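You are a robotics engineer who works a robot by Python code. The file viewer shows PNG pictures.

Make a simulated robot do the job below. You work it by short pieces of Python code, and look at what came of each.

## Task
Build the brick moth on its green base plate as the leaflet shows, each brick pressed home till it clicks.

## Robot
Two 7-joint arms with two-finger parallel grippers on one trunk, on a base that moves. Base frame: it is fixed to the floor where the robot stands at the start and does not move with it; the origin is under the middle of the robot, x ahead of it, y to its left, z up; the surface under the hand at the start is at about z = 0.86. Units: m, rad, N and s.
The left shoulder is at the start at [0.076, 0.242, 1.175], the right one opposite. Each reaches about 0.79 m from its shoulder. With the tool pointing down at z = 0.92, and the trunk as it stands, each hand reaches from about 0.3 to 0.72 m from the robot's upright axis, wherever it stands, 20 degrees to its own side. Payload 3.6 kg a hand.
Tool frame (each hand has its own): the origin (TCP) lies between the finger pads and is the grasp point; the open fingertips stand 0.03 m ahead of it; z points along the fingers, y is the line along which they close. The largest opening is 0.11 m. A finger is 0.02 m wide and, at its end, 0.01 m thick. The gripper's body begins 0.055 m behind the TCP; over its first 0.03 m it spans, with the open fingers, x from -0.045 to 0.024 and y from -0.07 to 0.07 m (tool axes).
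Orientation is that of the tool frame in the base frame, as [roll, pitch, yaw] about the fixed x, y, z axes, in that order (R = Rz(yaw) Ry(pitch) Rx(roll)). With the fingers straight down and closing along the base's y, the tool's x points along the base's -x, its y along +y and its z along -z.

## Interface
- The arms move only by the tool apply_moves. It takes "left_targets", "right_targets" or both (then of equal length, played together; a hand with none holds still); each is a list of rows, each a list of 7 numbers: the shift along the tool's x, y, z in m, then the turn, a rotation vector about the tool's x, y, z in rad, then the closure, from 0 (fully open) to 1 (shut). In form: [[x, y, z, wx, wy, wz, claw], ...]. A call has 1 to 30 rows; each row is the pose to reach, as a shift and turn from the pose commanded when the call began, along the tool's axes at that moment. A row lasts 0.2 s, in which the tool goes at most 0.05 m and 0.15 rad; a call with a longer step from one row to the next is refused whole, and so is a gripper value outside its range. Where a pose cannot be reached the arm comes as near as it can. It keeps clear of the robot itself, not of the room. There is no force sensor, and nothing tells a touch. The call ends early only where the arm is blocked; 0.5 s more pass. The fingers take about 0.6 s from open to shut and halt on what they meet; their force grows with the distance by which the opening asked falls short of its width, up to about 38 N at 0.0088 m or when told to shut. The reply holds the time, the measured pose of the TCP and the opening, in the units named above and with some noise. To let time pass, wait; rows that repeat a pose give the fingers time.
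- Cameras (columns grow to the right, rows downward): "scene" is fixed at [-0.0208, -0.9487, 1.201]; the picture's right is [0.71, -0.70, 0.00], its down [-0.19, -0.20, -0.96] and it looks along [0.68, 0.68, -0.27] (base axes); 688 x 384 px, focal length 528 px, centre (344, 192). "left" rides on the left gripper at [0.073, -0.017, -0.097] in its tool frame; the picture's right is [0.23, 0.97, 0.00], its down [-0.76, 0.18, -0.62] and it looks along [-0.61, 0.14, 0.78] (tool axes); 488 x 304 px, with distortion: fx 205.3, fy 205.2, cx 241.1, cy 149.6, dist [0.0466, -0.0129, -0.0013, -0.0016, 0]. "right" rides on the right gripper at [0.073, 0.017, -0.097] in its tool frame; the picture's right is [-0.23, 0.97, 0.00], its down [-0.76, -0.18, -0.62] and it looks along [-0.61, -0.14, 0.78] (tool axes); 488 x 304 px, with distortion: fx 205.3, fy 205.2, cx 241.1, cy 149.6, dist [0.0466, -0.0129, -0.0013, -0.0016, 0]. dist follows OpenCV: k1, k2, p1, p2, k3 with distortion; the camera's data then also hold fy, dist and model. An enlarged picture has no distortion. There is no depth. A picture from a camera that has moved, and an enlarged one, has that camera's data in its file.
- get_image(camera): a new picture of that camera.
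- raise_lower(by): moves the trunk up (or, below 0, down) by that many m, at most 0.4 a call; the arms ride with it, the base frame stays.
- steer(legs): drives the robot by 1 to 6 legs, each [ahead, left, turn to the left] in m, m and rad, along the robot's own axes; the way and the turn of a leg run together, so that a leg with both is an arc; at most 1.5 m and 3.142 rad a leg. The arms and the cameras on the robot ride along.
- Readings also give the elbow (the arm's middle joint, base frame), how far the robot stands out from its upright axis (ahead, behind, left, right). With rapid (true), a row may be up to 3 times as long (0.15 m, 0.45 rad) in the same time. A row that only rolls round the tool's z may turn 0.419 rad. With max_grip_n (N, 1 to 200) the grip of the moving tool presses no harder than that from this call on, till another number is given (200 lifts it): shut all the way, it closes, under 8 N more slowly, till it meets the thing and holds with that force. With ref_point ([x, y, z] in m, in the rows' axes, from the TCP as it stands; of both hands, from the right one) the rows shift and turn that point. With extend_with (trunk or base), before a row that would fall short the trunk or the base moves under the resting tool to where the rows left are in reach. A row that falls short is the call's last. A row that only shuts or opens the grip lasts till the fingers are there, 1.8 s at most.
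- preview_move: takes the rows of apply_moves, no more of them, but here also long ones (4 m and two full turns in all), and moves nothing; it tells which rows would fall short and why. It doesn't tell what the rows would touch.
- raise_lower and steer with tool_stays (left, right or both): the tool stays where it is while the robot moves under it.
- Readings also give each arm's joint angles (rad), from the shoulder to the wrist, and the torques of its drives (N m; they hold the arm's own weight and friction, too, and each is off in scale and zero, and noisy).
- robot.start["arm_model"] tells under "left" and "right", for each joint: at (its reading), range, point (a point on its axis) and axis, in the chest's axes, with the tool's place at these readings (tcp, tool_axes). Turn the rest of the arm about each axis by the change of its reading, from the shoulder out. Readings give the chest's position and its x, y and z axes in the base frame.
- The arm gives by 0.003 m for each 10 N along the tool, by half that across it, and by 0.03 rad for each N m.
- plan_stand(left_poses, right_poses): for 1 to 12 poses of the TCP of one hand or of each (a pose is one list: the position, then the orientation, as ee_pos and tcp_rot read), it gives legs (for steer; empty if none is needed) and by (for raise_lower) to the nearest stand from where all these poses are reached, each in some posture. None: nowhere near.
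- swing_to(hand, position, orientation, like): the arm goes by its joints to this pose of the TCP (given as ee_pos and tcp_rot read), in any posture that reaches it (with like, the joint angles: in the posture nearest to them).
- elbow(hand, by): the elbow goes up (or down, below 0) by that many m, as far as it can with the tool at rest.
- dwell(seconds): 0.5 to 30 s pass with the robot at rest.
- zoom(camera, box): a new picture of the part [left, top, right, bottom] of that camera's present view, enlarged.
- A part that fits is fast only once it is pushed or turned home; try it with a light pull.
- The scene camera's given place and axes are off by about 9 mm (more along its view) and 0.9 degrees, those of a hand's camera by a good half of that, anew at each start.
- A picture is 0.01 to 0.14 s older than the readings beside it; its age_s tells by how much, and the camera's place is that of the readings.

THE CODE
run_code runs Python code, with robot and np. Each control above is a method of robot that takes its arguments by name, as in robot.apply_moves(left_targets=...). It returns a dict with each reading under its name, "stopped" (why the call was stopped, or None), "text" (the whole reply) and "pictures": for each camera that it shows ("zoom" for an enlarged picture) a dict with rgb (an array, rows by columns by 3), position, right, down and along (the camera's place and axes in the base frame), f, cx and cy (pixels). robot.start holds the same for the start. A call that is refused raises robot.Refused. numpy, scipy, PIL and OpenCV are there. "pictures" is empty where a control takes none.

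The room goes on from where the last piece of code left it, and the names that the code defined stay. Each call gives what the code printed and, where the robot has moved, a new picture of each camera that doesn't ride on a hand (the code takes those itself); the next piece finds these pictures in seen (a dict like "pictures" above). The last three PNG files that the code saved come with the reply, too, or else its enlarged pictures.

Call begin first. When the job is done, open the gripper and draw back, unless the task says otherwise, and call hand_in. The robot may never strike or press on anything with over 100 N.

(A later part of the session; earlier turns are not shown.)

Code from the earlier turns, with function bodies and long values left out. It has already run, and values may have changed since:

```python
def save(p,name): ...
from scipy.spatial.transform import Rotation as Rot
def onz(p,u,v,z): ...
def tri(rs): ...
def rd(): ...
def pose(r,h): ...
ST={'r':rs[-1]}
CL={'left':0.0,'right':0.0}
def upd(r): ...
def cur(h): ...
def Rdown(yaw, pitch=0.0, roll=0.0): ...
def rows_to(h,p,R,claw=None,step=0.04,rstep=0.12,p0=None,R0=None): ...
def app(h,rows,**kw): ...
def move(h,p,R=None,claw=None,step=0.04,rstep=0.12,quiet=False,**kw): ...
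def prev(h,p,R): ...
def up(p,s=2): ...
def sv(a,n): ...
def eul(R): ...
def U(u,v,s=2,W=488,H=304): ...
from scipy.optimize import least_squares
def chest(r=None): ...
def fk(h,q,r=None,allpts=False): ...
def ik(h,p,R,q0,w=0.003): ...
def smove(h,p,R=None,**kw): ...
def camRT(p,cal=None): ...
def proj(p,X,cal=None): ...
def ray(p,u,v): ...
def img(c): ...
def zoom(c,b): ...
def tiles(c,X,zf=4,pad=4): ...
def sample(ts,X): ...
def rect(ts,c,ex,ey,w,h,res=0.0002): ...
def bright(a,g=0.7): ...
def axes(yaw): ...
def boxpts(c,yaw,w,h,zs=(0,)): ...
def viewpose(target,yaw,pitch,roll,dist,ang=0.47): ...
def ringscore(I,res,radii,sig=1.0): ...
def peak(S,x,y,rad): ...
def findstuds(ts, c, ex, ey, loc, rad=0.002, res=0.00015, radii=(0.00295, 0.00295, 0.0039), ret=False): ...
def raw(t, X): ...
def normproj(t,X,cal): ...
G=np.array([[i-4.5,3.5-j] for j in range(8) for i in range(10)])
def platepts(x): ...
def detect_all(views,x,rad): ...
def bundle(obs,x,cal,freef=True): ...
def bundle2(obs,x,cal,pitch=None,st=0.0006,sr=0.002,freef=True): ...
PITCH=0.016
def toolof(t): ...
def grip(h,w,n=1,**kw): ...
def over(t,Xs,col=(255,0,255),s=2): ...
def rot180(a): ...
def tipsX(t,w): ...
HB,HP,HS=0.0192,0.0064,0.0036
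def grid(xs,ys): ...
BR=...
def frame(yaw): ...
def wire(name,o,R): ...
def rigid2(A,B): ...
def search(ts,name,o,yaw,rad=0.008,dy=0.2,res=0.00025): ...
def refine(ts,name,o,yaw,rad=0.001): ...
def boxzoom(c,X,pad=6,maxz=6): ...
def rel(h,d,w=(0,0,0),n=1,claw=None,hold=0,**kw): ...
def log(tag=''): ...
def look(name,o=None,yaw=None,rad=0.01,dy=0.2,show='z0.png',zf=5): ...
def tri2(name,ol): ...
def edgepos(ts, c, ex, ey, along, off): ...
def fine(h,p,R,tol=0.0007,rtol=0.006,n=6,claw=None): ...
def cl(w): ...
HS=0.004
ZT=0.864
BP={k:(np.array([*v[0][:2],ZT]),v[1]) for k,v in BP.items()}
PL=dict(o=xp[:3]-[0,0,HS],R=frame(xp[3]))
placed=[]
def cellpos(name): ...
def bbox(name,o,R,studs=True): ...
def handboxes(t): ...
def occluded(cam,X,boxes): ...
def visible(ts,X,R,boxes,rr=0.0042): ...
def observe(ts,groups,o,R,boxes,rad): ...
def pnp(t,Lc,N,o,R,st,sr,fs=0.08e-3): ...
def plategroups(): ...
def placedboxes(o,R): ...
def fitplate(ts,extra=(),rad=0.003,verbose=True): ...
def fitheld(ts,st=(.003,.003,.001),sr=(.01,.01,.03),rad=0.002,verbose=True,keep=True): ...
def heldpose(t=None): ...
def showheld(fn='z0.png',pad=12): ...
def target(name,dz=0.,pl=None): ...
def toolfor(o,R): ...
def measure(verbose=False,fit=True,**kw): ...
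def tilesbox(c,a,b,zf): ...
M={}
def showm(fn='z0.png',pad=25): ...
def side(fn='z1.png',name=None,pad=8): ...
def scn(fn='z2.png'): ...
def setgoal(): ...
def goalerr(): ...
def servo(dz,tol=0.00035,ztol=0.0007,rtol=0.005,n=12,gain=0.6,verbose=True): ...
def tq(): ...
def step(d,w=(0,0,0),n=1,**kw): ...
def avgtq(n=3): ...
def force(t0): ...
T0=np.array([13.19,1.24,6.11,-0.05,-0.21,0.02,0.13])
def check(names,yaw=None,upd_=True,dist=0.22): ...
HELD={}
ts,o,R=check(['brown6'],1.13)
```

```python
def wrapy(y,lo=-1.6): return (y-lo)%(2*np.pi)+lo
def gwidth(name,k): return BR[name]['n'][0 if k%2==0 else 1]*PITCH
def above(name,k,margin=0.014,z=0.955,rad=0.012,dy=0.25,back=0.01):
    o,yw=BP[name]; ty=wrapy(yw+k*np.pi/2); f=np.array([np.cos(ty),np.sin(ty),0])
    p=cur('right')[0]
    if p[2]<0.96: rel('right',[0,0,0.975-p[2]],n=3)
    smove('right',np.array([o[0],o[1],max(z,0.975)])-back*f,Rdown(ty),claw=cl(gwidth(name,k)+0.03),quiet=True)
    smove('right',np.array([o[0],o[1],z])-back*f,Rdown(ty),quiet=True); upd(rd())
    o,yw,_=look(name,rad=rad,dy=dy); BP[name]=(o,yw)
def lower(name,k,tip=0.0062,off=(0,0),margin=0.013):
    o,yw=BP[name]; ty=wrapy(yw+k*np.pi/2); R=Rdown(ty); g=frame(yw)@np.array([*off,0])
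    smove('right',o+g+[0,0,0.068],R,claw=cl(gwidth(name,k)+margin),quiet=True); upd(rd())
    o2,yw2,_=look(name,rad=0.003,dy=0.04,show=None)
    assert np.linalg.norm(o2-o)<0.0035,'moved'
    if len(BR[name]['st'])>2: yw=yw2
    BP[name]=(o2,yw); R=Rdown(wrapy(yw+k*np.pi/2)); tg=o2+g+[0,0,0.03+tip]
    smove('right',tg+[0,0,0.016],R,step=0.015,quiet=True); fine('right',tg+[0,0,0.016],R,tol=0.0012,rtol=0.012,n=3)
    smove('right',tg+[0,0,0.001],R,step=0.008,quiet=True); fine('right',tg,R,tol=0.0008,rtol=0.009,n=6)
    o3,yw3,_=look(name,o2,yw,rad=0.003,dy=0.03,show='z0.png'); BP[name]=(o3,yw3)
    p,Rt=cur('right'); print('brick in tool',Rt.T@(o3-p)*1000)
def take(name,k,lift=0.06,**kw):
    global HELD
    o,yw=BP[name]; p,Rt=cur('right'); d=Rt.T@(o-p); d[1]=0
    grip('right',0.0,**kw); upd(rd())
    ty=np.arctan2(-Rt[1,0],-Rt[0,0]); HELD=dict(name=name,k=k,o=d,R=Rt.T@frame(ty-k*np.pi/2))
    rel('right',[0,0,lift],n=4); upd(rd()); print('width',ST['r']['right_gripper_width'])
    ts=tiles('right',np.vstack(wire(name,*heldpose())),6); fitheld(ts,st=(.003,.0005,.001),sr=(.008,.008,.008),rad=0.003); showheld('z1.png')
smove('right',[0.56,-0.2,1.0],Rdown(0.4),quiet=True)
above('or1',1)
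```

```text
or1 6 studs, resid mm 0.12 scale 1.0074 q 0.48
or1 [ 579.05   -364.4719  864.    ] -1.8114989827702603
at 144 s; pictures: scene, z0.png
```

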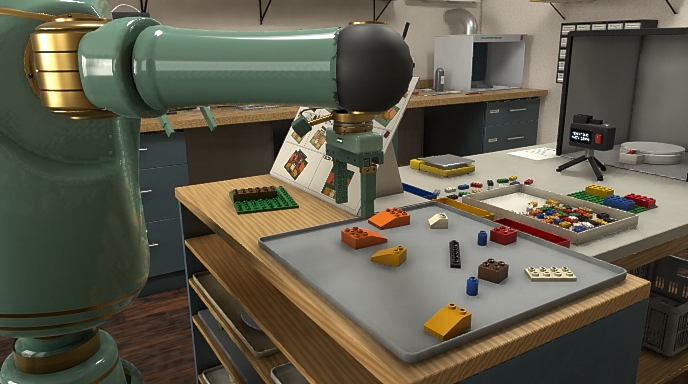

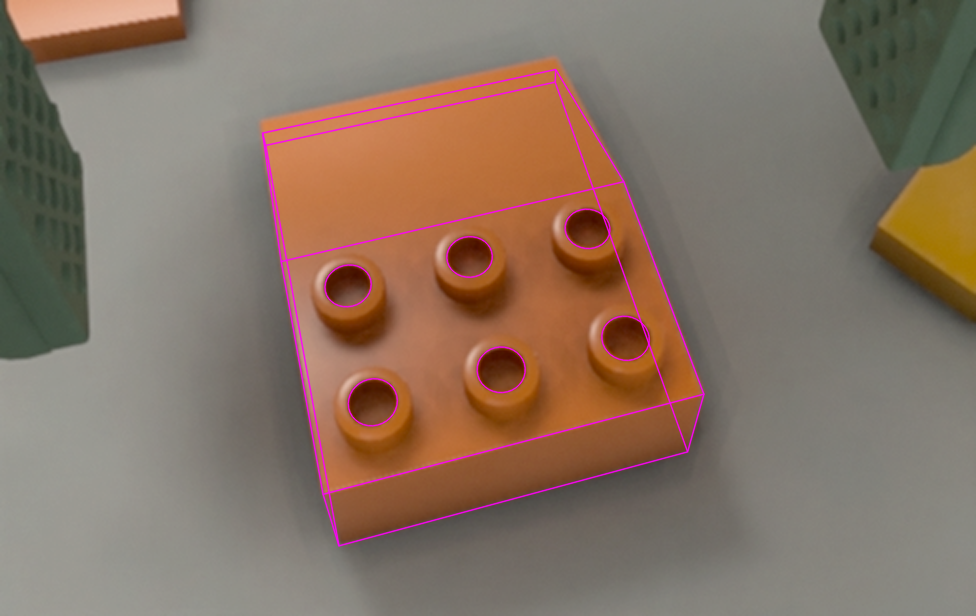

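```python
import inspect
_w=wire
def wire(name,o,R):
    b=BR[name]; a,c=np.array(b['n'])*PITCH/2-0.0001; h=b['h']; out=[]
    th=np.linspace(0,2*np.pi,33); C=np.c_[np.cos(th),np.sin(th),0*th]
    if b.get('round'): out+=[C*a,C*a+[0,0,h]]
    else:
        cs=np.array([[-a,-c,0],[a,-c,0],[a,c,0],[-a,c,0],[-a,-c,0]]); top=cs+[0,0,h]
        if 'slope' in b:
            sx,sy,n=b['slope']; d=np.array([sx,sy,0.]); low=cs@d>0
            lip=cs+[0,0,0.006]; top[low]-=d*n*PITCH
            out+=[cs,top,lip[:4][low[:4]]]+[np.array([cs[i],lip[i],top[i]]) if low[i] else np.array([cs[i],top[i]]) for i in range(4)]
        else: out+=[cs,top]+[np.array([cs[i],top[i]]) for i in range(4)]
    out+=[C*0.00295+[*s,h+HS] for s in b['st']]
    return [o+w@R.T for w in out]
lower('or1',1); take('or1',1)
```

```text
or1 6 studs, resid mm 0.10 scale 0.9965 q 0.45
or1 [ 577.9755 -363.8922  864.    ] -1.810611389877312
fine 0 err mm [-0.0755  0.6922  1.1   ] rot [ 0.0018 -0.0035  0.0012]
fine 5 err mm [0.1245 0.5922 0.5   ] rot [ 0.0013 -0.0013  0.0022]
or1 6 studs, resid mm 0.08 scale 1.0019 q 0.45
or1 [ 578.9273 -364.0858  864.    ] -1.8131869091705153
brick in tool [-0.9523 -0.6275 36.7   ]
width 0.0465
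width 0.0465
 held: 6 studs, med 0.05 max 0.12 change [-0.9977  0.0181  1.7449] [-7.2711  5.4866 -1.6896] in tool [-1.9518 -0.0154 34.9561]
at 153 s; pictures: scene, z0.png, z1.png
```

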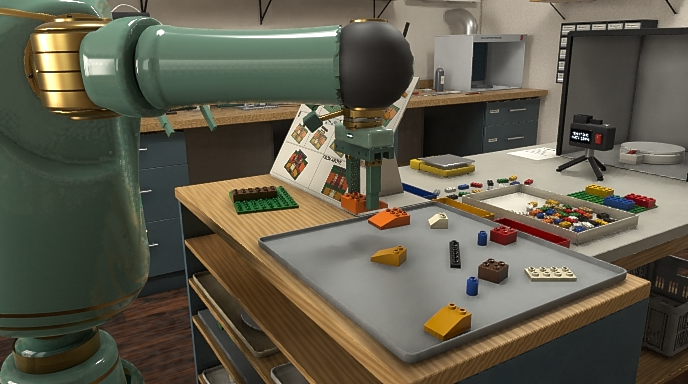

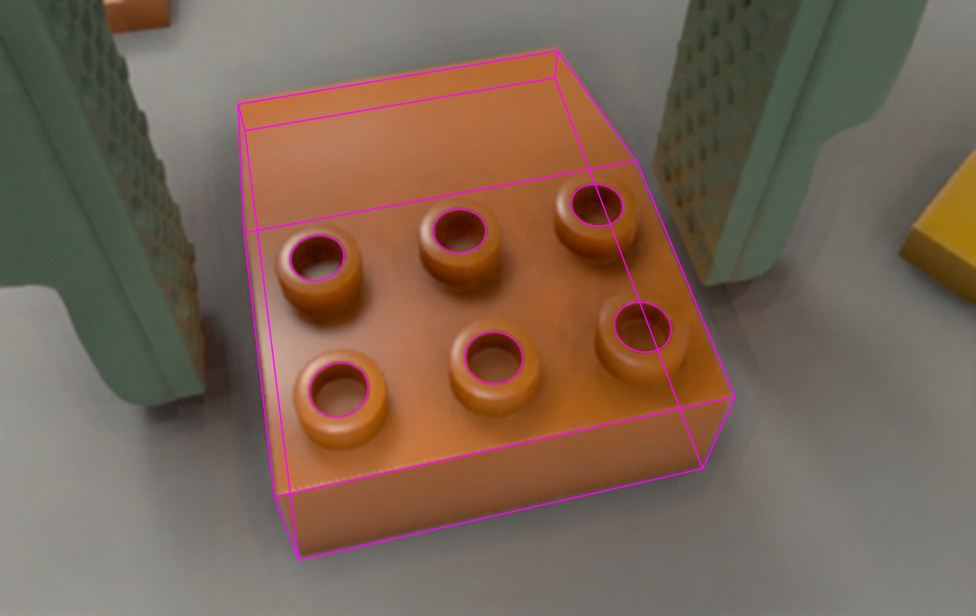

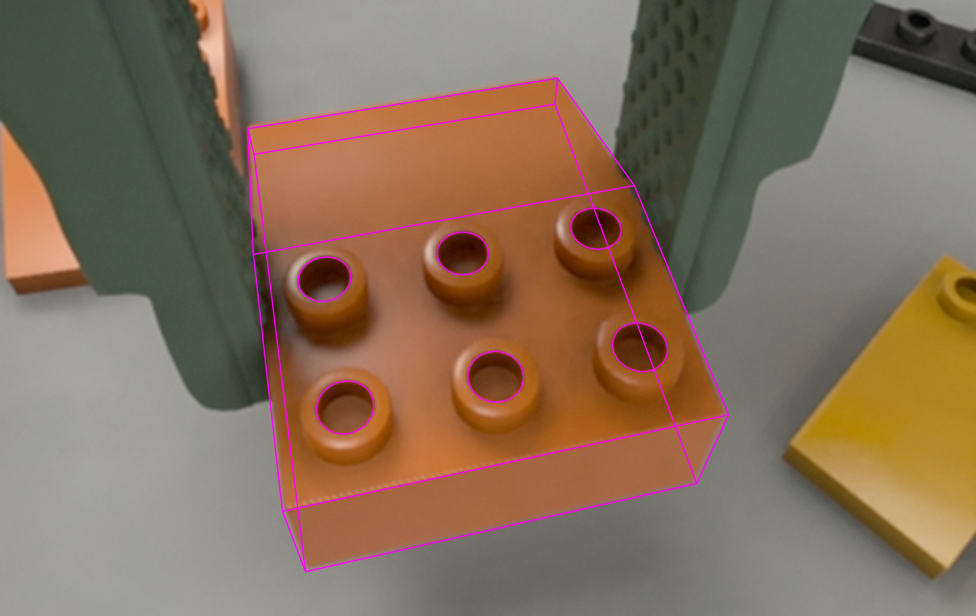

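```python
def adopt():
    o,R=M['pl']; PL.update(o=np.array([o[0],o[1],PL['o'][2]]),R=frame(np.arctan2(R[1,1],R[0,1])))
def carry(away=(0,0),dz=0.035):
    name=HELD['name']; p,R=toolfor(*target(name,dz)); p=p+PL['R']@np.array([*away,0])/1000
    p0,R0=cur('right')
    if p0[2]<0.975: rel('right',[0,0,0.98-p0[2]],n=3)
    Rm=R0@Rot.from_rotvec(Rot.from_matrix(R0.T@R).as_rotvec()/2).as_matrix()
    smove('right',[0.56,-0.25,0.99],Rm,quiet=True)
    smove('right',[p[0],p[1],max(0.98,p[2])],R,quiet=True); smove('right',p,R,step=0.02,quiet=True); upd(rd())
    measure(True,st=(.0005,.0003,.0005),sr=(.004,.004,.004)); adopt()
FK=dict(st=(.0005,.0003,.0005),sr=(.004,.004,.004))
def st2(d,w=(0,0,0),n=1,**kw):
    rel('right',PL['R']@np.array(d)/1000,PL['R']@np.array(w)/1000,n=n,hold=1); print('d',np.round(d,1),end=' ')
    r=measure(**{**FK,**kw}); adopt(); return r
def align(dz,away=(0,0),tol=0.45,ztol=0.9,rtol=7,n=8,gain=0.7):
    for i in range(n):
        e=M['e']*1000-[*away,dz]; w=M['w']*1000
        if np.abs(e[:2]).max()<tol and abs(e[2])<ztol and abs(w[2])<rtol and np.abs(w[:2]).max()<12: return True
        g=np.where(np.abs(e)>2.5,1.0,gain); st2(-e*g,-w*np.array([0.4,0.4,gain]),n=int(1+np.linalg.norm(e)/6))
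    return False
carry((-3,0)); align(25,(-3,0),tol=1.2,ztol=2); align(9,(-2.5,0),tol=1.2,ztol=1.5); showm(); side(); scn()
```

```text
right at [0.6357 0.0168 0.9766] err mm [-1.1061  1.8188 -3.4   ] rot err [-0.0061 -0.0048 -0.0004] w 0.0465 t 157.4
 held: 6 studs, med 0.05 max 0.12 change [-0.0651  0.0441 -0.045 ] [0.2387 0.3248 0.2387] in tool [-2.0169 -0.0593 35.001 ]
 plate: 17 studs, med 0.07, n>0.3: 0 shift [-1.0652  0.615   0.8024] rot [0.4011 0.2674 0.5365]
OFF mm [-2.07 -0.71 35.86] mrad [-1.3  0.9  8.5] | tool [636.9  14.6 938.1] held [-2.02 -0.06 35.  ] plate [-1.1  0.6  0.8] 0.5
d [ -0.7   0.5 -10.9] OFF mm [-2.45  0.14 26.55] mrad [-1.3 -0.2 -1.6] | tool [637.3  14.6 925.9] held [-2.07 -0.08 35.04] plate [ 1.  -0.5 -1.9] 2.0
d [ -0.   -0.1 -17.6] OFF mm [-1.1   1.99 16.56] mrad [-1.3  0.4 -0.3] | tool [639.5  13.6 917.2] held [-2.09 -0.05 35.02] plate [-2.   0.9 -1. ] -2.4
d [-1.  -1.4 -7.6] OFF mm [-1.64  0.88  8.45] mrad [-2.8  1.1  0.8] | tool [637.6  14.3 911. ] held [-2.09 -0.05 35.  ] plate [ 1.1 -0.2  0.9] -0.9
at 161 s; pictures: scene, z0.png, z1.png, z2.png
```

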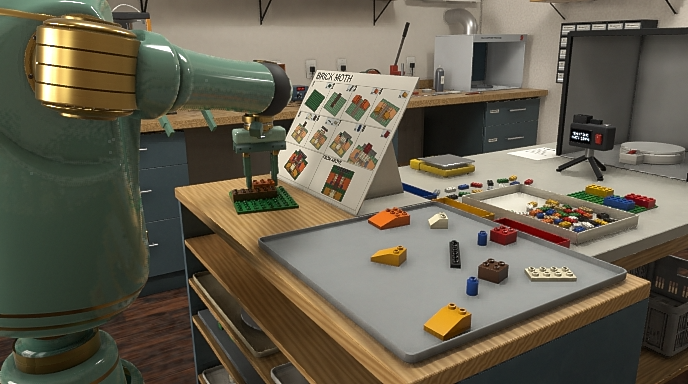

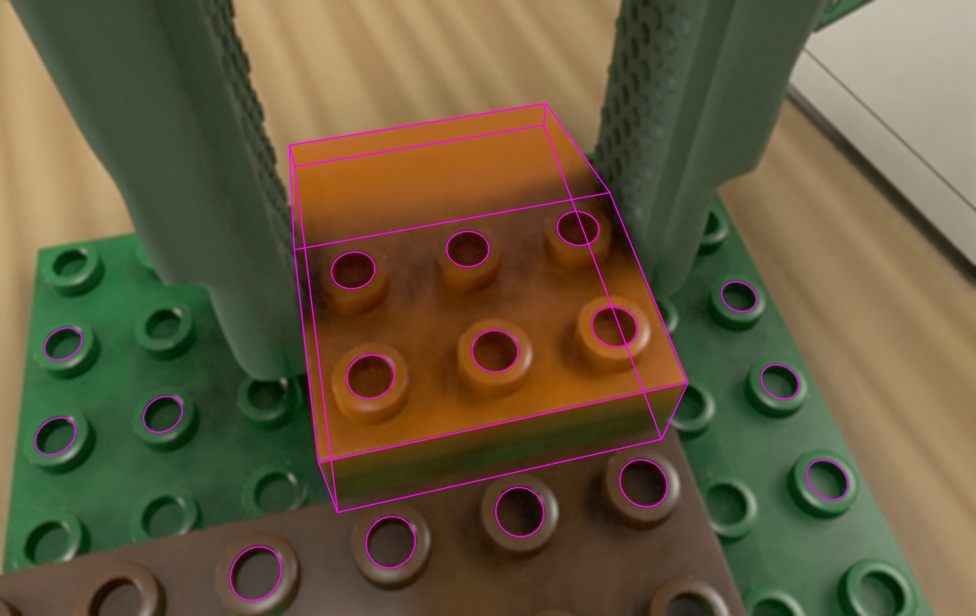

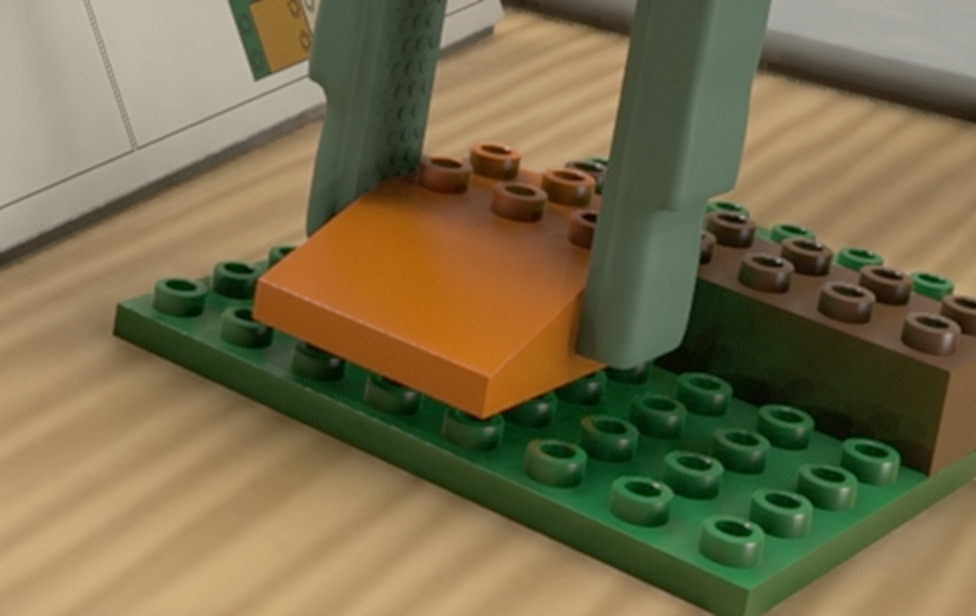

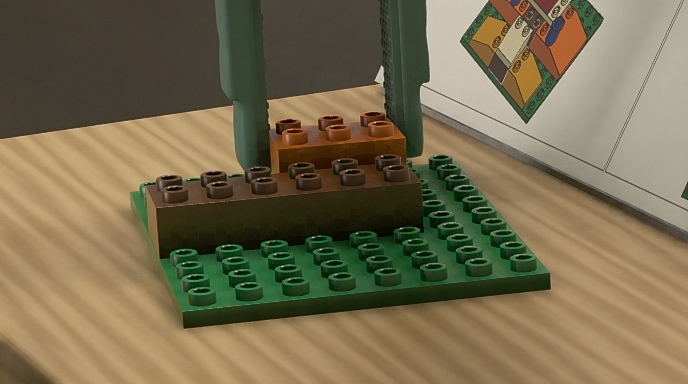

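```python
print(ST['r']['text'])
print(robot.preview_move(right_targets=[[0,0,0.01*k,0,0,0,1] for k in range(1,5)])['text'])
```

```text
t: 161.4
left_ee_pos: [0.6202, 0.2989, 1.0004]
left_tcp_rot: [-3.142, 0.748, 1.596]
left_gripper_width: 0.1103
left_joint angles: [0.777, 1.819, -0.901, 1.758, -1.025, 1.412, 1.122]
left_joint torques: [4.64, 17.46, 8.67, -0.26, 0.47, 0.53, -0.13]
left_elbow: [0.3394, 0.4554, 1.2211]
right_ee_pos: [0.6376, 0.0143, 0.911]
right_tcp_rot: [-3.137, -0.005, -2.01]
right_gripper_width: 0.0465
right_joint angles: [1.569, -0.414, -1.59, 0.902, 1.997, -1.838, 0.553]
right_joint torques: [14.5, -0.82, 5.35, 1.38, -0.13, 0.08, 0.11]
right_elbow: [0.48, -0.2312, 1.1201]
right joints allow a turn about the tool's z of: [2.443, -3.491]
trunk travel left (down, up): [-0.282, 0.481]
robot x, y, heading: [0.1575, -0.0654, -0.222]
stands out: [0.508, 0.305, 0.637, 0.312]
chest position: [0.2188, -0.0777, 1.1704]
chest axes: [[0.9633, -0.213, -0.1633], [0.2159, 0.9764, -0.0004], [0.1596, -0.0349, 0.9866]]
right hand would fall short: row 1, 2, 3, 4 (row 1: joint 2 at its end (1 is at the shoulder); short by 0.009 m and 0.0 rad; the last pose is in reach with the trunk moved by -0.05 m; with extend_with the robot looks for a place from which the rows are in reach)
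at 161 s; pictures: scene
```

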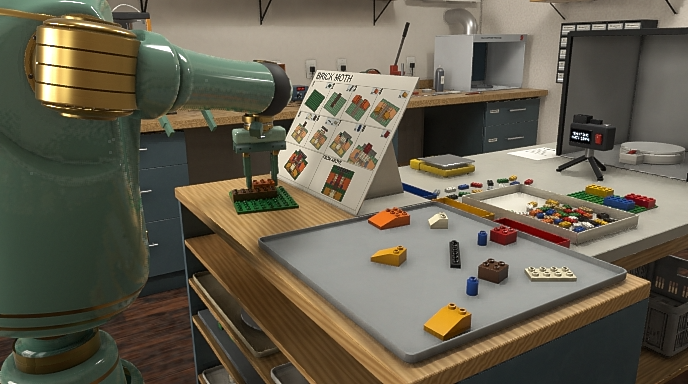

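```python
def app(h,rows,**kw):
    r=robot.apply_moves(**{h+'_targets':rows},**kw); CL[h]=rows[-1][6]; upd(r)
    if r['stopped']: print('STOPPED',r['stopped'])
    x=[ln for ln in r['text'].split('\n') if 'short' in ln or 'at its end' in ln or 'block' in ln]
    if x: print('NOTE',x)
    return r
rel('right',PL['R']@np.array([-0.002,0,0.008])); rel('right',PL['R']@np.array([0,0,0.06]),n=4)
smove('right',[0.58,-0.15,1.0],Rdown(1.13))
r=upd(robot.steer(legs=[[0,0.04,0],[0,0,0.25]])); print(r['text'])
for n_,k in [('or1',1)]:
    p,R=toolfor(*target(n_,-0.025)); print(n_,prev('right',p,R), ik('right',p,R,np.array(ST['r']['right_joint angles'])))
for k in ['yel1','or2','cslope','red','cplate','blue2']:
    print(k,prev('right',[*BP[k][0][:2],0.895],Rdown(-0.22)))
```

```text
NOTE ['right hand out of reach, approached as far as the arm can: row 1 (row 1: joint 2 at its end (1 is at the shoulder); short by 0.008 m and 0.0 rad)']
right at [ 0.581  -0.1506  0.9966] err mm [ 1.  -0.6 -3.4] rot err [ 0.0007 -0.001  -0.0004] w 0.0465 t 164.5
t: 166.3
left_ee_pos: [0.5229, 0.4428, 1.0005]
left_tcp_rot: [3.139, 0.75, 1.849]
left_gripper_width: 0.1103
left_joint angles: [0.777, 1.819, -0.901, 1.758, -1.025, 1.412, 1.122]
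left_joint torques: [4.32, 16.8, 9.3, 0.29, 0.33, 0.59, -0.15]
left_elbow: [0.2156, 0.5266, 1.2218]
right_ee_pos: [0.5991, -0.0018, 0.997]
right_tcp_rot: [-3.139, -0.001, -1.755]
right_gripper_width: 0.0465
right_joint angles: [1.768, 0.209, -1.543, 1.747, 2.244, -1.951, 0.826]
right_joint torques: [14.1, 1.1, 7.45, 0.27, -0.1, 0.12, 0.05]
right_elbow: [0.5695, -0.2919, 1.1772]
trunk travel left (down, up): [-0.283, 0.48]
robot x, y, heading: [0.1696, -0.0264, 0.034]
stands out: [0.489, 0.308, 0.636, 0.329]
chest position: [0.2295, -0.0229, 1.1698]
chest axes: [[0.9859, 0.0355, -0.1635], [-0.036, 0.9994, 0.0], [0.1634, 0.0059, 0.9865]]
or1 every row is in reach (array([ 1.4714,  0.1302, -1.5598,  1.4911,  1.8995, -1.8604,  0.8624]), np.float64(2.012964663429461e-05), np.float64(0.5316239071572819))
yel1 every row is in reach
or2 every row is in reach
cslope every row is in reach
red every row is in reach
cplate every row is in reach
blue2 every row is in reach
at 166 s; pictures: scene
```

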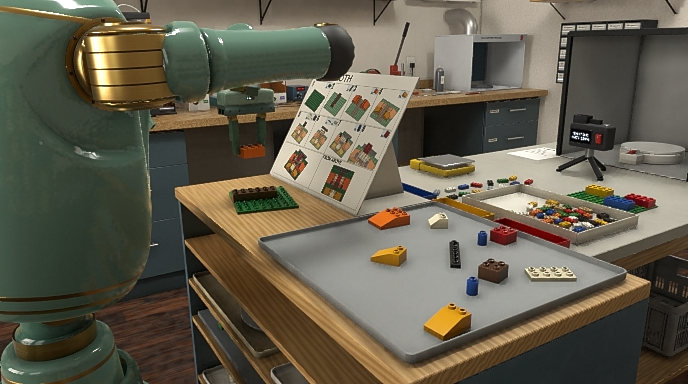

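```python
smove('left',[0.64,0.31,0.99],Rdown(-1.65,0.75))
p,R=toolfor(*target('or1',0.035)); p=p+PL['R']@np.array([-0.003,0,0])
smove('right',p,R,step=0.02); upd(rd()); measure(True,**FK); adopt()
align(25,(-3,0),tol=1.2,ztol=2); align(9,(-2.5,0),tol=1.2,ztol=1.5); print(align(6,(-0.2,0),ztol=1.0)); showm(); side(); scn()
```

```text
left at [0.6381 0.3091 0.9905] err mm [-1.9 -0.9  0.5] rot err [-0.0028  0.0029 -0.    ] w 0.1103 t 167.9
right at [0.6364 0.0131 0.9356] err mm [-1.5684 -2.3431 -0.1085] rot err [-0.0059  0.0006  0.0037] w 0.0465 t 169.2
 held: 6 studs, med 0.05 max 0.12 change [-0.0722  0.0149 -0.0338] [0.2476 0.6521 0.9262] in tool [-2.1608 -0.0603 35.0344]
 plate: 16 studs, med 0.21, n>0.3: 6 shift [ 0.3463  0.5783 -0.7614] rot [13.4415 -4.3221  4.695 ]
OFF mm [-0.64  0.66 35.69] mrad [-9.7 -0.4  0.8] | tool [636.3  12.8 935.7] held [-2.16 -0.06 35.03] plate [ 0.3  0.6 -0.8] 4.7
d [ -1.7  -0.5 -10.7] OFF mm [-4.29  0.21 23.05] mrad [ 1.6 -2.8  4.3] | tool [637.7  16.7 924.1] held [-2.19 -0.09 35.03] plate [-1.  -1.8  0.4] -3.2
d [ 0.9 -0.1  1.4] OFF mm [-3.57 -0.04 23.11] mrad [ 2.2 -4.4 -4.9] | tool [637.7  15.7 925. ] held [-2.21 -0.08 35.03] plate [ 0.9  1.1 -0.2] -1.7
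d [  0.7   0.  -14.1] OFF mm [-3.05 -0.37 10.67] mrad [ 4.9  0.2 -4. ] | tool [636.6  15.5 911.7] held [-2.23 -0.08 35.01] plate [-0.   0.4 -1.4] 0.8
d [ 0.4  0.3 -1.2] OFF mm [-2.29 -0.07  8.5 ] mrad [5.2 3.7 5.1] | tool [636.8  13.9 910.3] held [-2.22 -0.06 35.  ] plate [-0.3 -1.   0.9] 1.0
d [ 1.5  0.  -1.7] OFF mm [-0.54  0.54  7.17] mrad [-4.8  6.2 -3.6] | tool [637.7  13.2 907.6] held [-2.2  -0.05 34.95] plate [ 0.7 -0.1 -0.7] -2.4
d [ 0.2 -0.4 -0.8] OFF mm [-0.1   0.21  6.98] mrad [-1.  -2.4  2. ] | tool [637.7  13.4 907.4] held [-2.22 -0.05 34.97] plate [0.2 1.1 0.1] 0.3
True
at 174 s; pictures: scene, z0.png, z1.png, z2.png
```

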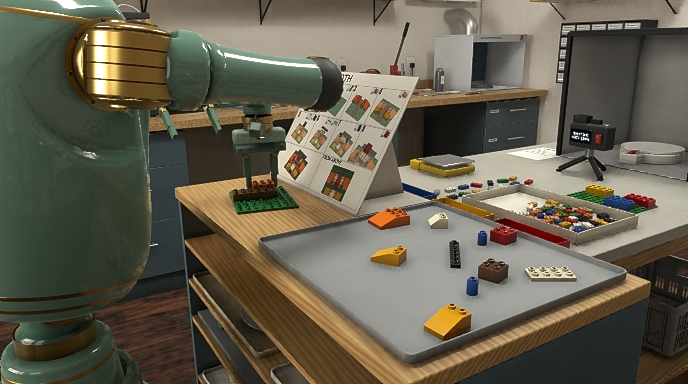

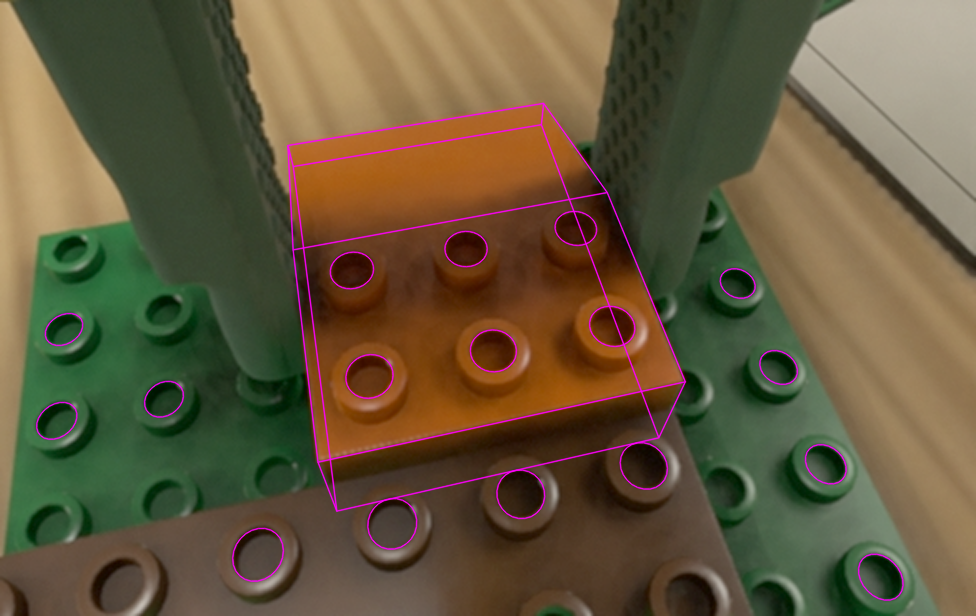

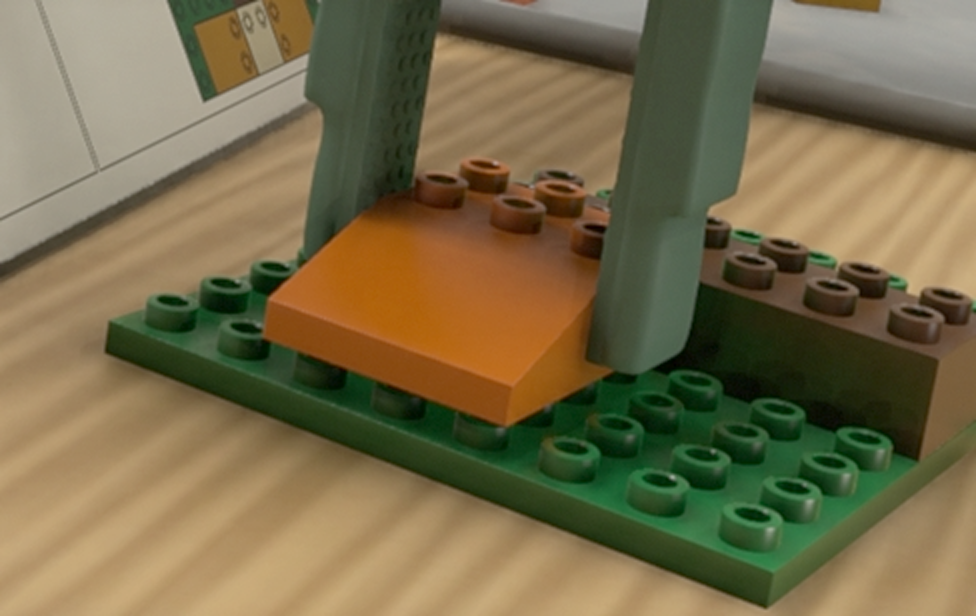

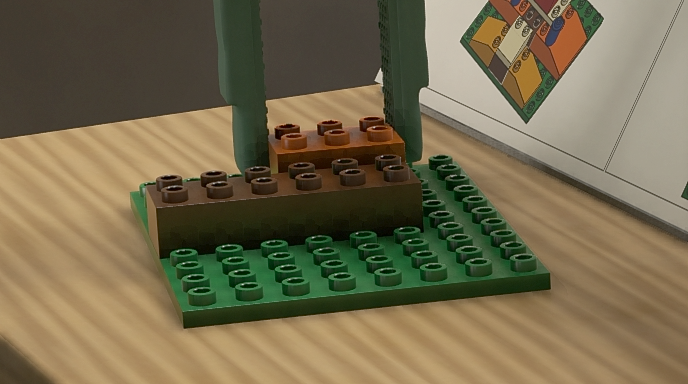

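```python
SEAT={'brown6':0.00025}
def plategroups(): return [(G*PITCH,HS)]+[(BR[n]['st']+cellpos(n)[:2],BR[n]['z']+BR[n]['h']+HS+SEAT.get(n,0.00025)) for n in placed]
def fitplate(ts,extra=(),rad=0.003,verbose=True):
    hb=handboxes(ts[0]) if ts[0]['cam']=='right' else []
    for rads in [(rad,0.0008),(0.006,0.002,0.0008)]:
        o,R=PL['o'],PL['R']
        for rd_ in rads:
            Lc,N,Q=observe(ts,plategroups(),o,R,hb+placedboxes(o,R)+list(extra),rd_)
            o,R,e=pnp(ts[0],Lc,N,o,R,np.array([.01,.01,.003]),np.array([.006,.006,.05]))
        if np.median(e)<0.13 and (e>0.3).mean()<0.25 and len(e)>=6: break
    else: print('POOR PLATE FIT',len(e),np.median(e)); verbose=True
    if verbose: print(' plate: %d studs, med %.2f, n>0.3: %d'%(len(e),np.median(e),(e>0.3).sum()),'shift',PL['R'].T@(o-PL['o'])*1000,'rot',Rot.from_matrix(PL['R'].T@R).as_rotvec()*1000)
    M['npl']=len(e)
    return o,R
PS={}
def touch(tol=0.45,rtol=9,n=14,zc=4.25):
    PS['T0']=avgtq(3)
    for i in range(n):
        e=M['e']*1000; w=M['w']*1000; ok=np.abs(e[:2]).max()<tol and abs(w[2])<rtol
        if e[2]<zc:
            if ok: print('touch ok, F',np.round(force(PS['T0']),1)); return True
            F=force(PS['T0']); st2([-0.8*e[0],-0.8*e[1],1.5 if F[2]<-3 else 0.7],[0,0,-0.6*w[2]])
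        else:
            dz=-min(2.0,e[2]-3.4) if np.abs(e[:2]).max()<0.9 else -0.3*max(0,e[2]-5)
            st2([-0.6*e[0],-0.6*e[1],dz],[0,0,-0.5*w[2]])
    return False
def press(fmax=50,home=0.9,n=16,ds=2.0,extra=6):
    PS.setdefault('down',0.); Fh=None
    for i in range(n):
        e,w=st2([0,0,-ds]); PS['down']+=ds; F=force(PS['T0']); print('      F',np.round(F,1))
        if np.abs(e[:2]).max()>0.0011: print('drifted'); return False
        if e[2]*1000<home:
            if Fh is None: Fh=F[2]
            elif F[2]<Fh-extra or F[2]<-fmax: return True
        if F[2]<-fmax: return False
    return False
PS['down']=0
if touch(): print(press())
showm(); side(); scn()
```

```text
d [ 0.1 -0.1 -2. ] OFF mm [ 0.1  -0.09  5.12] mrad [-2.2 -4.   2.3] | tool [636.3  13.7 906.1] held [-2.21 -0.05 34.94] plate [ 0.6 -0.2 -0.2] 1.5
d [-0.1  0.1 -1.7] OFF mm [-0.23  0.    3.61] mrad [-1.8 -2.2 -0.5] | tool [635.8  12.  904.3] held [-2.21 -0.06 34.95] plate [-1.9 -1.8  0.1] 1.9
touch ok, F [ 1.3 -0.5 -0.2]
d [ 0.  0. -2.] OFF mm [-0.23 -0.02  3.53] mrad [-1.8 -1.9 -0.3] | tool [635.9  12.  904.2] held [-2.22 -0.06 34.95] plate [-0.   0.   0.1] -0.2
      F [-0.5  0.  -5.3]
d [ 0.  0. -2.] OFF mm [-0.24 -0.03  3.41] mrad [-0.3  0.7 -0. ] | tool [635.8  12.  904.1] held [-2.23 -0.05 34.93] plate [ 1.1  0.7 -0.1] 2.0
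      F [  0.1  -0.6 -10.3]
d [ 0.  0. -2.] OFF mm [-0.25 -0.02  3.31] mrad [-0.5  0.3  0.1] | tool [635.8  12.  904. ] held [-2.22 -0.05 34.92] plate [ 0. -0. -0.] -0.0
      F [ -1.7  -0.1 -14.8]
d [ 0.  0. -2.] OFF mm [-0.26 -0.02  3.25] mrad [-0.2  0.4  0.1] | tool [635.8  12.  903.9] held [-2.23 -0.05 34.92] plate [ 0.   0.1 -0.1] 0.1
      F [ -4.3   0.3 -21.6]
d [ 0.  0. -2.] OFF mm [-0.26 -0.01  3.15] mrad [0.4 1.1 0. ] | tool [635.8  12.1 903.8] held [-2.23 -0.05 34.91] plate [-0.  -0.  -0.1] -0.0
      F [ -5.2   0.2 -26. ]
d [ 0.  0. -2.] OFF mm [-0.28 -0.    3.03] mrad [ 0.9  1.6 -0.2] | tool [635.5  12.7 903.8] held [-2.24 -0.06 34.91] plate [-0.1 -0.1 -0. ] 0.0
      F [ -4.   -0.4 -26.2]
d [ 0.  0. -2.] OFF mm [-0.28 -0.    2.94] mrad [ 2.2  2.6 -0.6] | tool [635.4  12.7 903.7] held [-2.24 -0.07 34.92] plate [0.2 0.6 0.3] -0.3
      F [ -4.3  -0.5 -30.5]
d [ 0.  0. -2.] OFF mm [-0.29 -0.01  2.77] mrad [ 3.1  2.9 -0.4] | tool [635.4  12.7 903.5] held [-2.26 -0.07 34.94] plate [-0.1 -0.   0.3] 0.0
      F [ -5.2  -0.6 -34.9]
d [ 0.  0. -2.] OFF mm [-0.26  0.01  0.05] mrad [ 2.4  4.  -0.3] | tool [635.3  13.5 901.6] held [-2.25 -0.07 34.97] plate [-0.3 -0.   0.3] 1.7
      F [ -6.7   0.  -34.6]
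d [ 0.  0. -2.] OFF mm [-0.27  0.01  0.04] mrad [ 2.2  4.5 -0.4] | tool [635.3  13.5 901.6] held [-2.25 -0.08 34.95] plate [-0.   0.   0.2] 0.1
      F [ -4.6  -0.9 -41.1]
True
at 181 s; pictures: scene, z0.png, z1.png, z2.png
```

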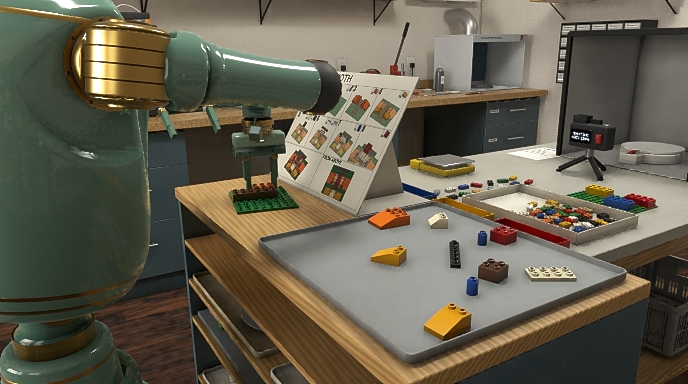

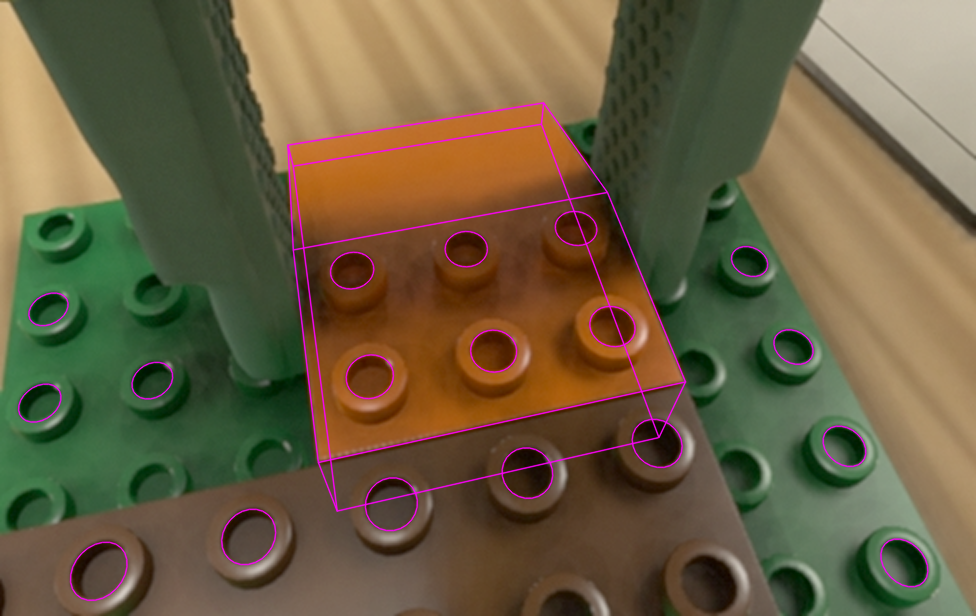

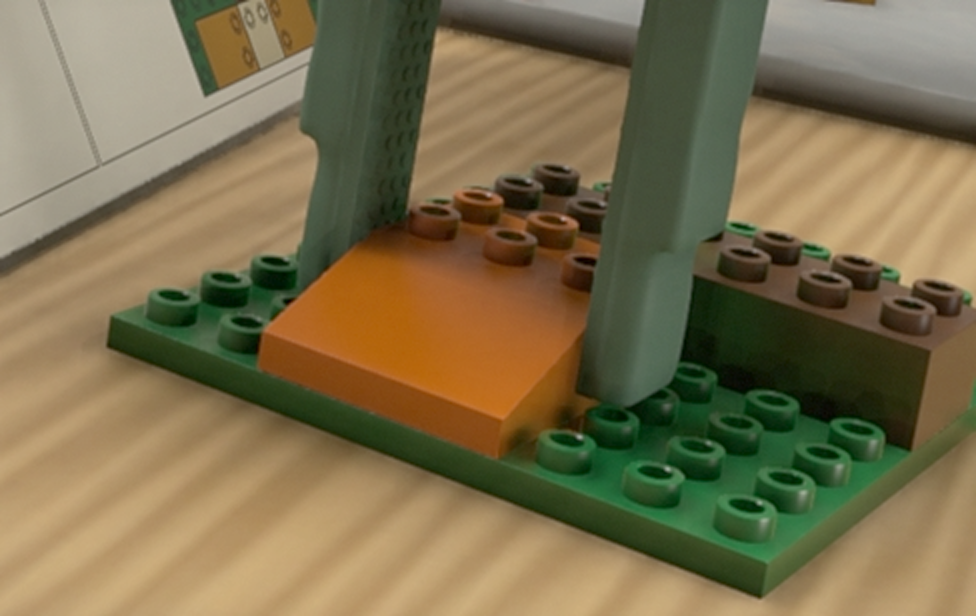

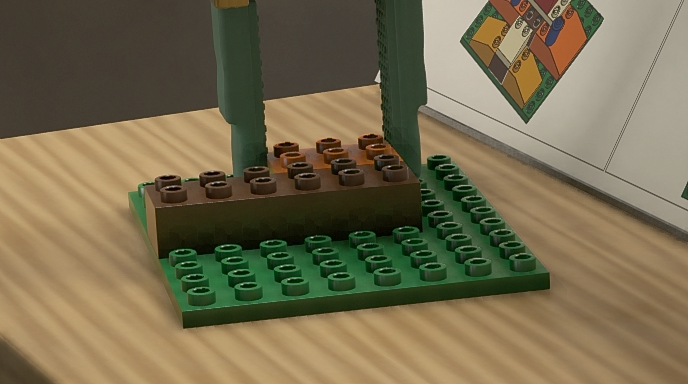

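```python
def unload():
    up_=max(0,PS['down']-3.5-2.0); st2([0,0,up_],n=int(1+up_/4)); print('      F',np.round(force(PS['T0']),1))
def pulltest(n=5):
    z0=cur('right')[0][2]; e0=M['e'][2]; tot=0
    for i in range(n):
        e,w=st2([0,0,1.7]); tot+=1.7; rise=(cur('right')[0][2]-z0)*1000; print('      rise %.1f'%rise,'F',np.round(force(PS['T0']),1))
        if e[2]-e0>0.0008: print('NOT FAST'); return False
        if rise>1.8: break
    st2([0,0,-(rise+1.2)]); print('      rise %.1f'%((cur('right')[0][2]-z0)*1000),'F',np.round(force(PS['T0']),1))
    return True
def release(extra=0.008,lift=0.05):
    global HELD
    name=HELD['name']; grip('right',gwidth(name,HELD['k'])+extra); rel('right',[0,0,0.02],n=3); rel('right',[0,0,lift-0.02],n=2)
    placed.append(name); HELD={}
unload()
if pulltest(): release(); grip('right',0.1); ts,o,R=check(placed,1.13); side('z1.png','or1'); scn()
```

```text
d [ 0.   0.  14.5] OFF mm [-0.27  0.02  0.02] mrad [ 1.7  3.8 -0.4] | tool [635.3  13.5 901.6] held [-2.26 -0.09 34.95] plate [-0.1 -0.1  0.3] -0.1
      F [ 0.5 -0.4 -7.7]
d [0.  0.  1.7] OFF mm [-0.27  0.02  0.02] mrad [ 1.7  4.  -0.4] | tool [635.3  13.4 901.6] held [-2.26 -0.09 34.95] plate [0.1 0.1 0.3] 0.9
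      rise 0.0 F [ 0.7 -0.2 -3.7]
d [0.  0.  1.7] OFF mm [-0.27  0.03  0.06] mrad [ 1.9  4.5 -0.6] | tool [635.9  12.3 901.6] held [-2.26 -0.1  34.93] plate [-0.  -1.1  1. ] -4.1
      rise 0.0 F [ 0.7 -0.2  1.3]
d [0.  0.  1.7] OFF mm [-0.27  0.04  0.05] mrad [ 1.9  4.5 -1. ] | tool [636.   12.7 904.6] held [-2.26 -0.1  34.91] plate [0.6 1.  1.9] 1.1
      rise 3.0 F [-0.1 -0.1  0.3]
d [ 0.   0.  -4.2] OFF mm [-0.29  0.02  0.05] mrad [ 2.   5.1 -0.7] | tool [638.   14.3 901.7] held [-2.29 -0.08 34.94] plate [-0.7 -0.1  0.3] 0.4
      rise 0.1 F [-0.  -0.3 -3. ]
width 0.0561
width 0.0996
plate: 37 studs med 0.05 shift [-1.1373 -3.9117  1.3563] [2.0175 0.9359 9.1124]
  brown6 12 studs; height above seat 0.25 mm; resid 0.10
  or1 6 studs; height above seat 0.22 mm; resid 0.05
at 189 s; pictures: scene, z1.png, z2.png
```

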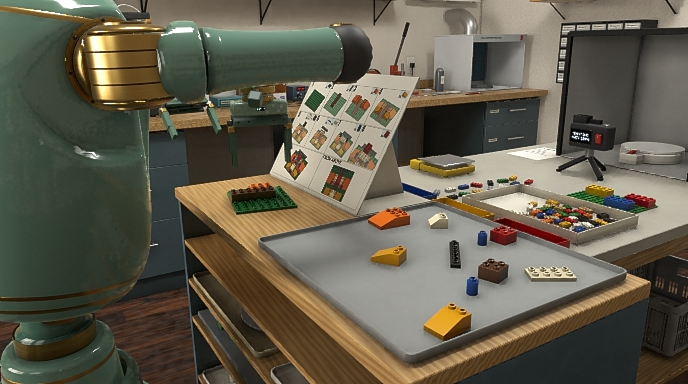

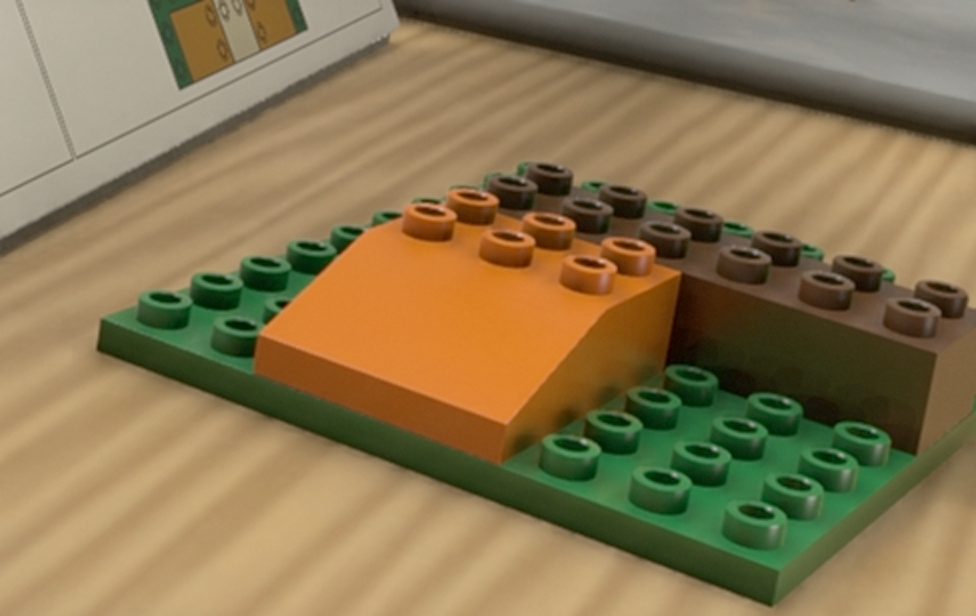

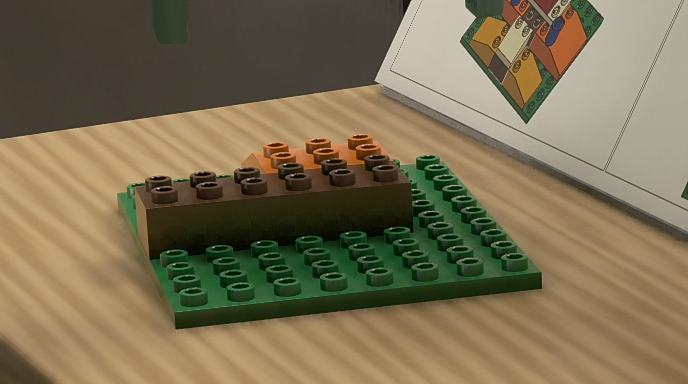

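```python
smove('right',[0.55,-0.25,1.0],Rdown(0.4),quiet=True)
smove('right',[0.58,-0.36,1.02],Rdown(-0.1,0.35),quiet=True); upd(rd())
A1=zoom('right',[150,20,420,190]); sv(rot180(over(A1,[])),'z0.png')
smove('right',[0.64,-0.47,1.0],Rdown(0.9,0.35),quiet=True); upd(rd())
A2=zoom('right',[110,20,380,190]); sv(rot180(over(A2,[])),'z1.png')
A3=zoom('scene',[250,60,450,240]); sv(A3['rgb'],'z2.png')
```

```text
at 196 s; pictures: scene, z0.png, z1.png, z2.png
```

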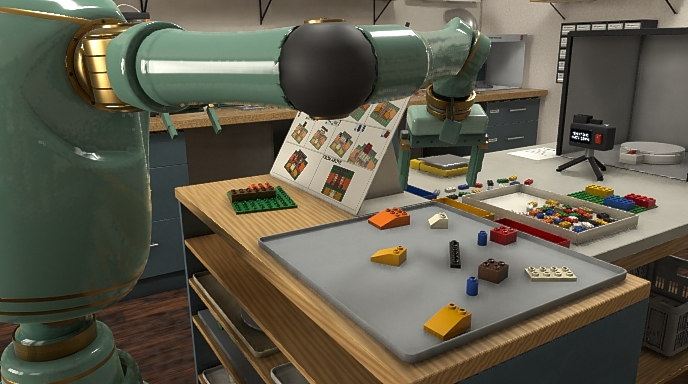

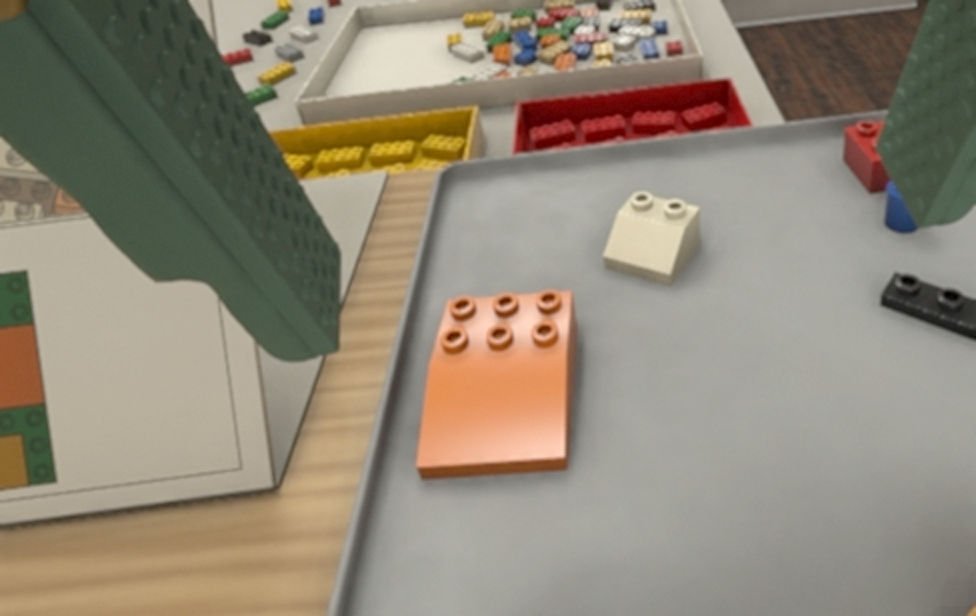

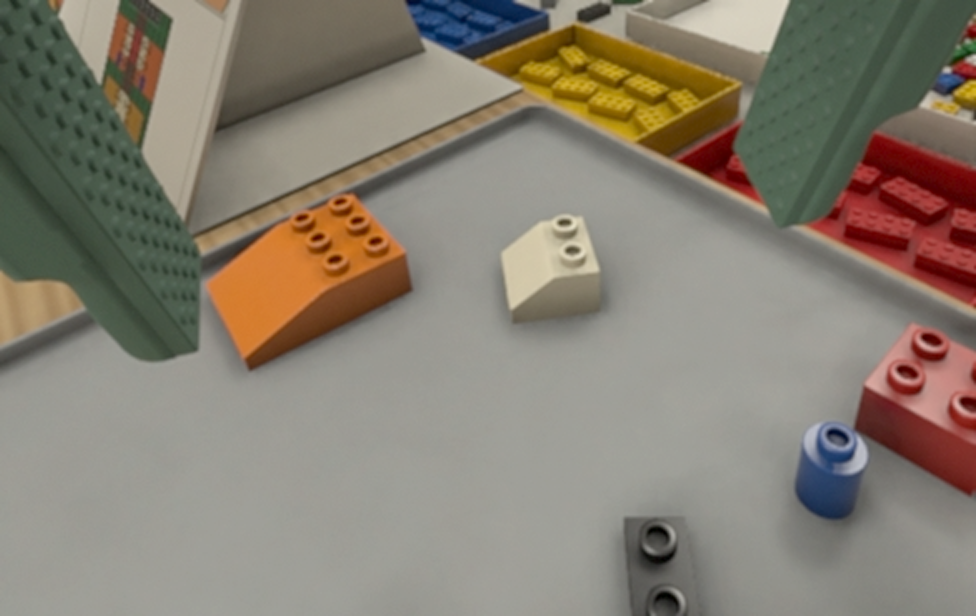

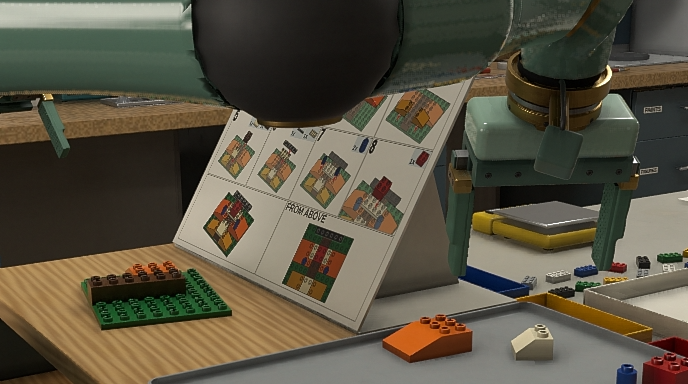

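```python
def UU(t,u,v): H,W=t['rgb'].shape[:2]; return U(u,v,2,W,H)
def plane(t,a,b):
    o,d1=ray(t,*UU(t,*a)); _,d2=ray(t,*UU(t,*b)); n=np.cross(d1,d2); return o,n/np.linalg.norm(n)
c0=onz(A1,*UU(A1,276,488),0.862); c1=onz(A1,*UU(A1,387,174),0.862); c1b=onz(A2,*UU(A2,523,90),0.862)
o1_,n1=plane(A1,(276,488),(258,345)); o2_,n2=plane(A2,(190,225),(246,0))
d=np.cross(n1,n2); d/=np.linalg.norm(d); d*=np.sign(d[2]); print('corner',c0,'foot far',c1,c1b,'edge dir',d,'check',(c0-o2_)@n2)
rim=[onz(A1,*UU(A1,u,v),0.872) for u,v in [(335,610),(385,420),(440,175)]]; print('rim outer',rim)
ob=np.mean([onz(A1,*UU(A1,u,v),ZT+HB+HS) for u,v in [(462,307),(506,304),(549,301),(454,338),(499,335),(545,332)]],0); print(ob)
ty=-0.22; f=np.array([np.cos(ty),np.sin(ty),0]); lft=np.array([-np.sin(ty),np.cos(ty),0]); cb=ob-0.016*f
for z in [0.87,0.9,0.955,0.985,1.03,1.08,1.12]:
    e=c0+d*(z-c0[2])/d[2]; print(z,'edge ahead %.3f left %.3f'%((e-cb)@f,(e-cb)@lft))
print('rim left',[(x-cb)@lft for x in rim])
```

```text
corner [ 0.668  -0.2559  0.862 ] foot far [ 0.8503 -0.2958  0.862 ] [ 0.8541 -0.2997  0.862 ] edge dir [ 0.4681 -0.1145  0.8762] check -0.004641765991585838
rim outer [array([ 0.6141, -0.2785,  0.872 ]), array([ 0.6735, -0.2929,  0.872 ]), array([ 0.8205, -0.3235,  0.872 ])]
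[ 0.6892 -0.3375  0.8872]
0.87 edge ahead -0.018 left 0.075
0.9 edge ahead -0.002 left 0.075
0.955 edge ahead 0.029 left 0.074
0.985 edge ahead 0.045 left 0.074
1.03 edge ahead 0.070 left 0.073
1.08 edge ahead 0.097 left 0.073
1.12 edge ahead 0.119 left 0.072
rim left [np.float64(0.041260653633451834), np.float64(0.04017332098009335), np.float64(0.04239493232391259)]
at 196 s; pictures: none, as the robot has not moved
```

```python
BP['or2']=(np.array([cb[0],cb[1],ZT]),-1.79)
smove('right',[0.63,-0.42,0.99],Rdown(1.35),quiet=True)
above('or2',2)
lower('or2',2,tip=0.003,margin=0.014)
z=zoom('scene',[345,170,460,250]); sv(z['rgb'],'z2.png')
```

```text
or2 6 studs, resid mm 0.05 scale 0.9988 q 0.45
or2 [ 679.8933 -333.4953  864.    ] -1.8601513605995037
or2 6 studs, resid mm 0.13 scale 0.9939 q 0.54
or2 [ 679.5982 -332.93    864.    ] -1.8604161697290431
fine 0 err mm [ 0.4018 -0.17    0.1   ] rot [-0.0002  0.0028  0.0014]
fine 5 err mm [1.5018 0.13   1.4   ] rot [0.0055 0.0011 0.0014]
or2 6 studs, resid mm 0.05 scale 1.0001 q 0.53
or2 [ 680.9486 -333.0024  864.    ] -1.8614203644299814
brick in tool [ 0.4091 -0.0015 34.3985]
at 207 s; pictures: scene, z0.png, z2.png
```

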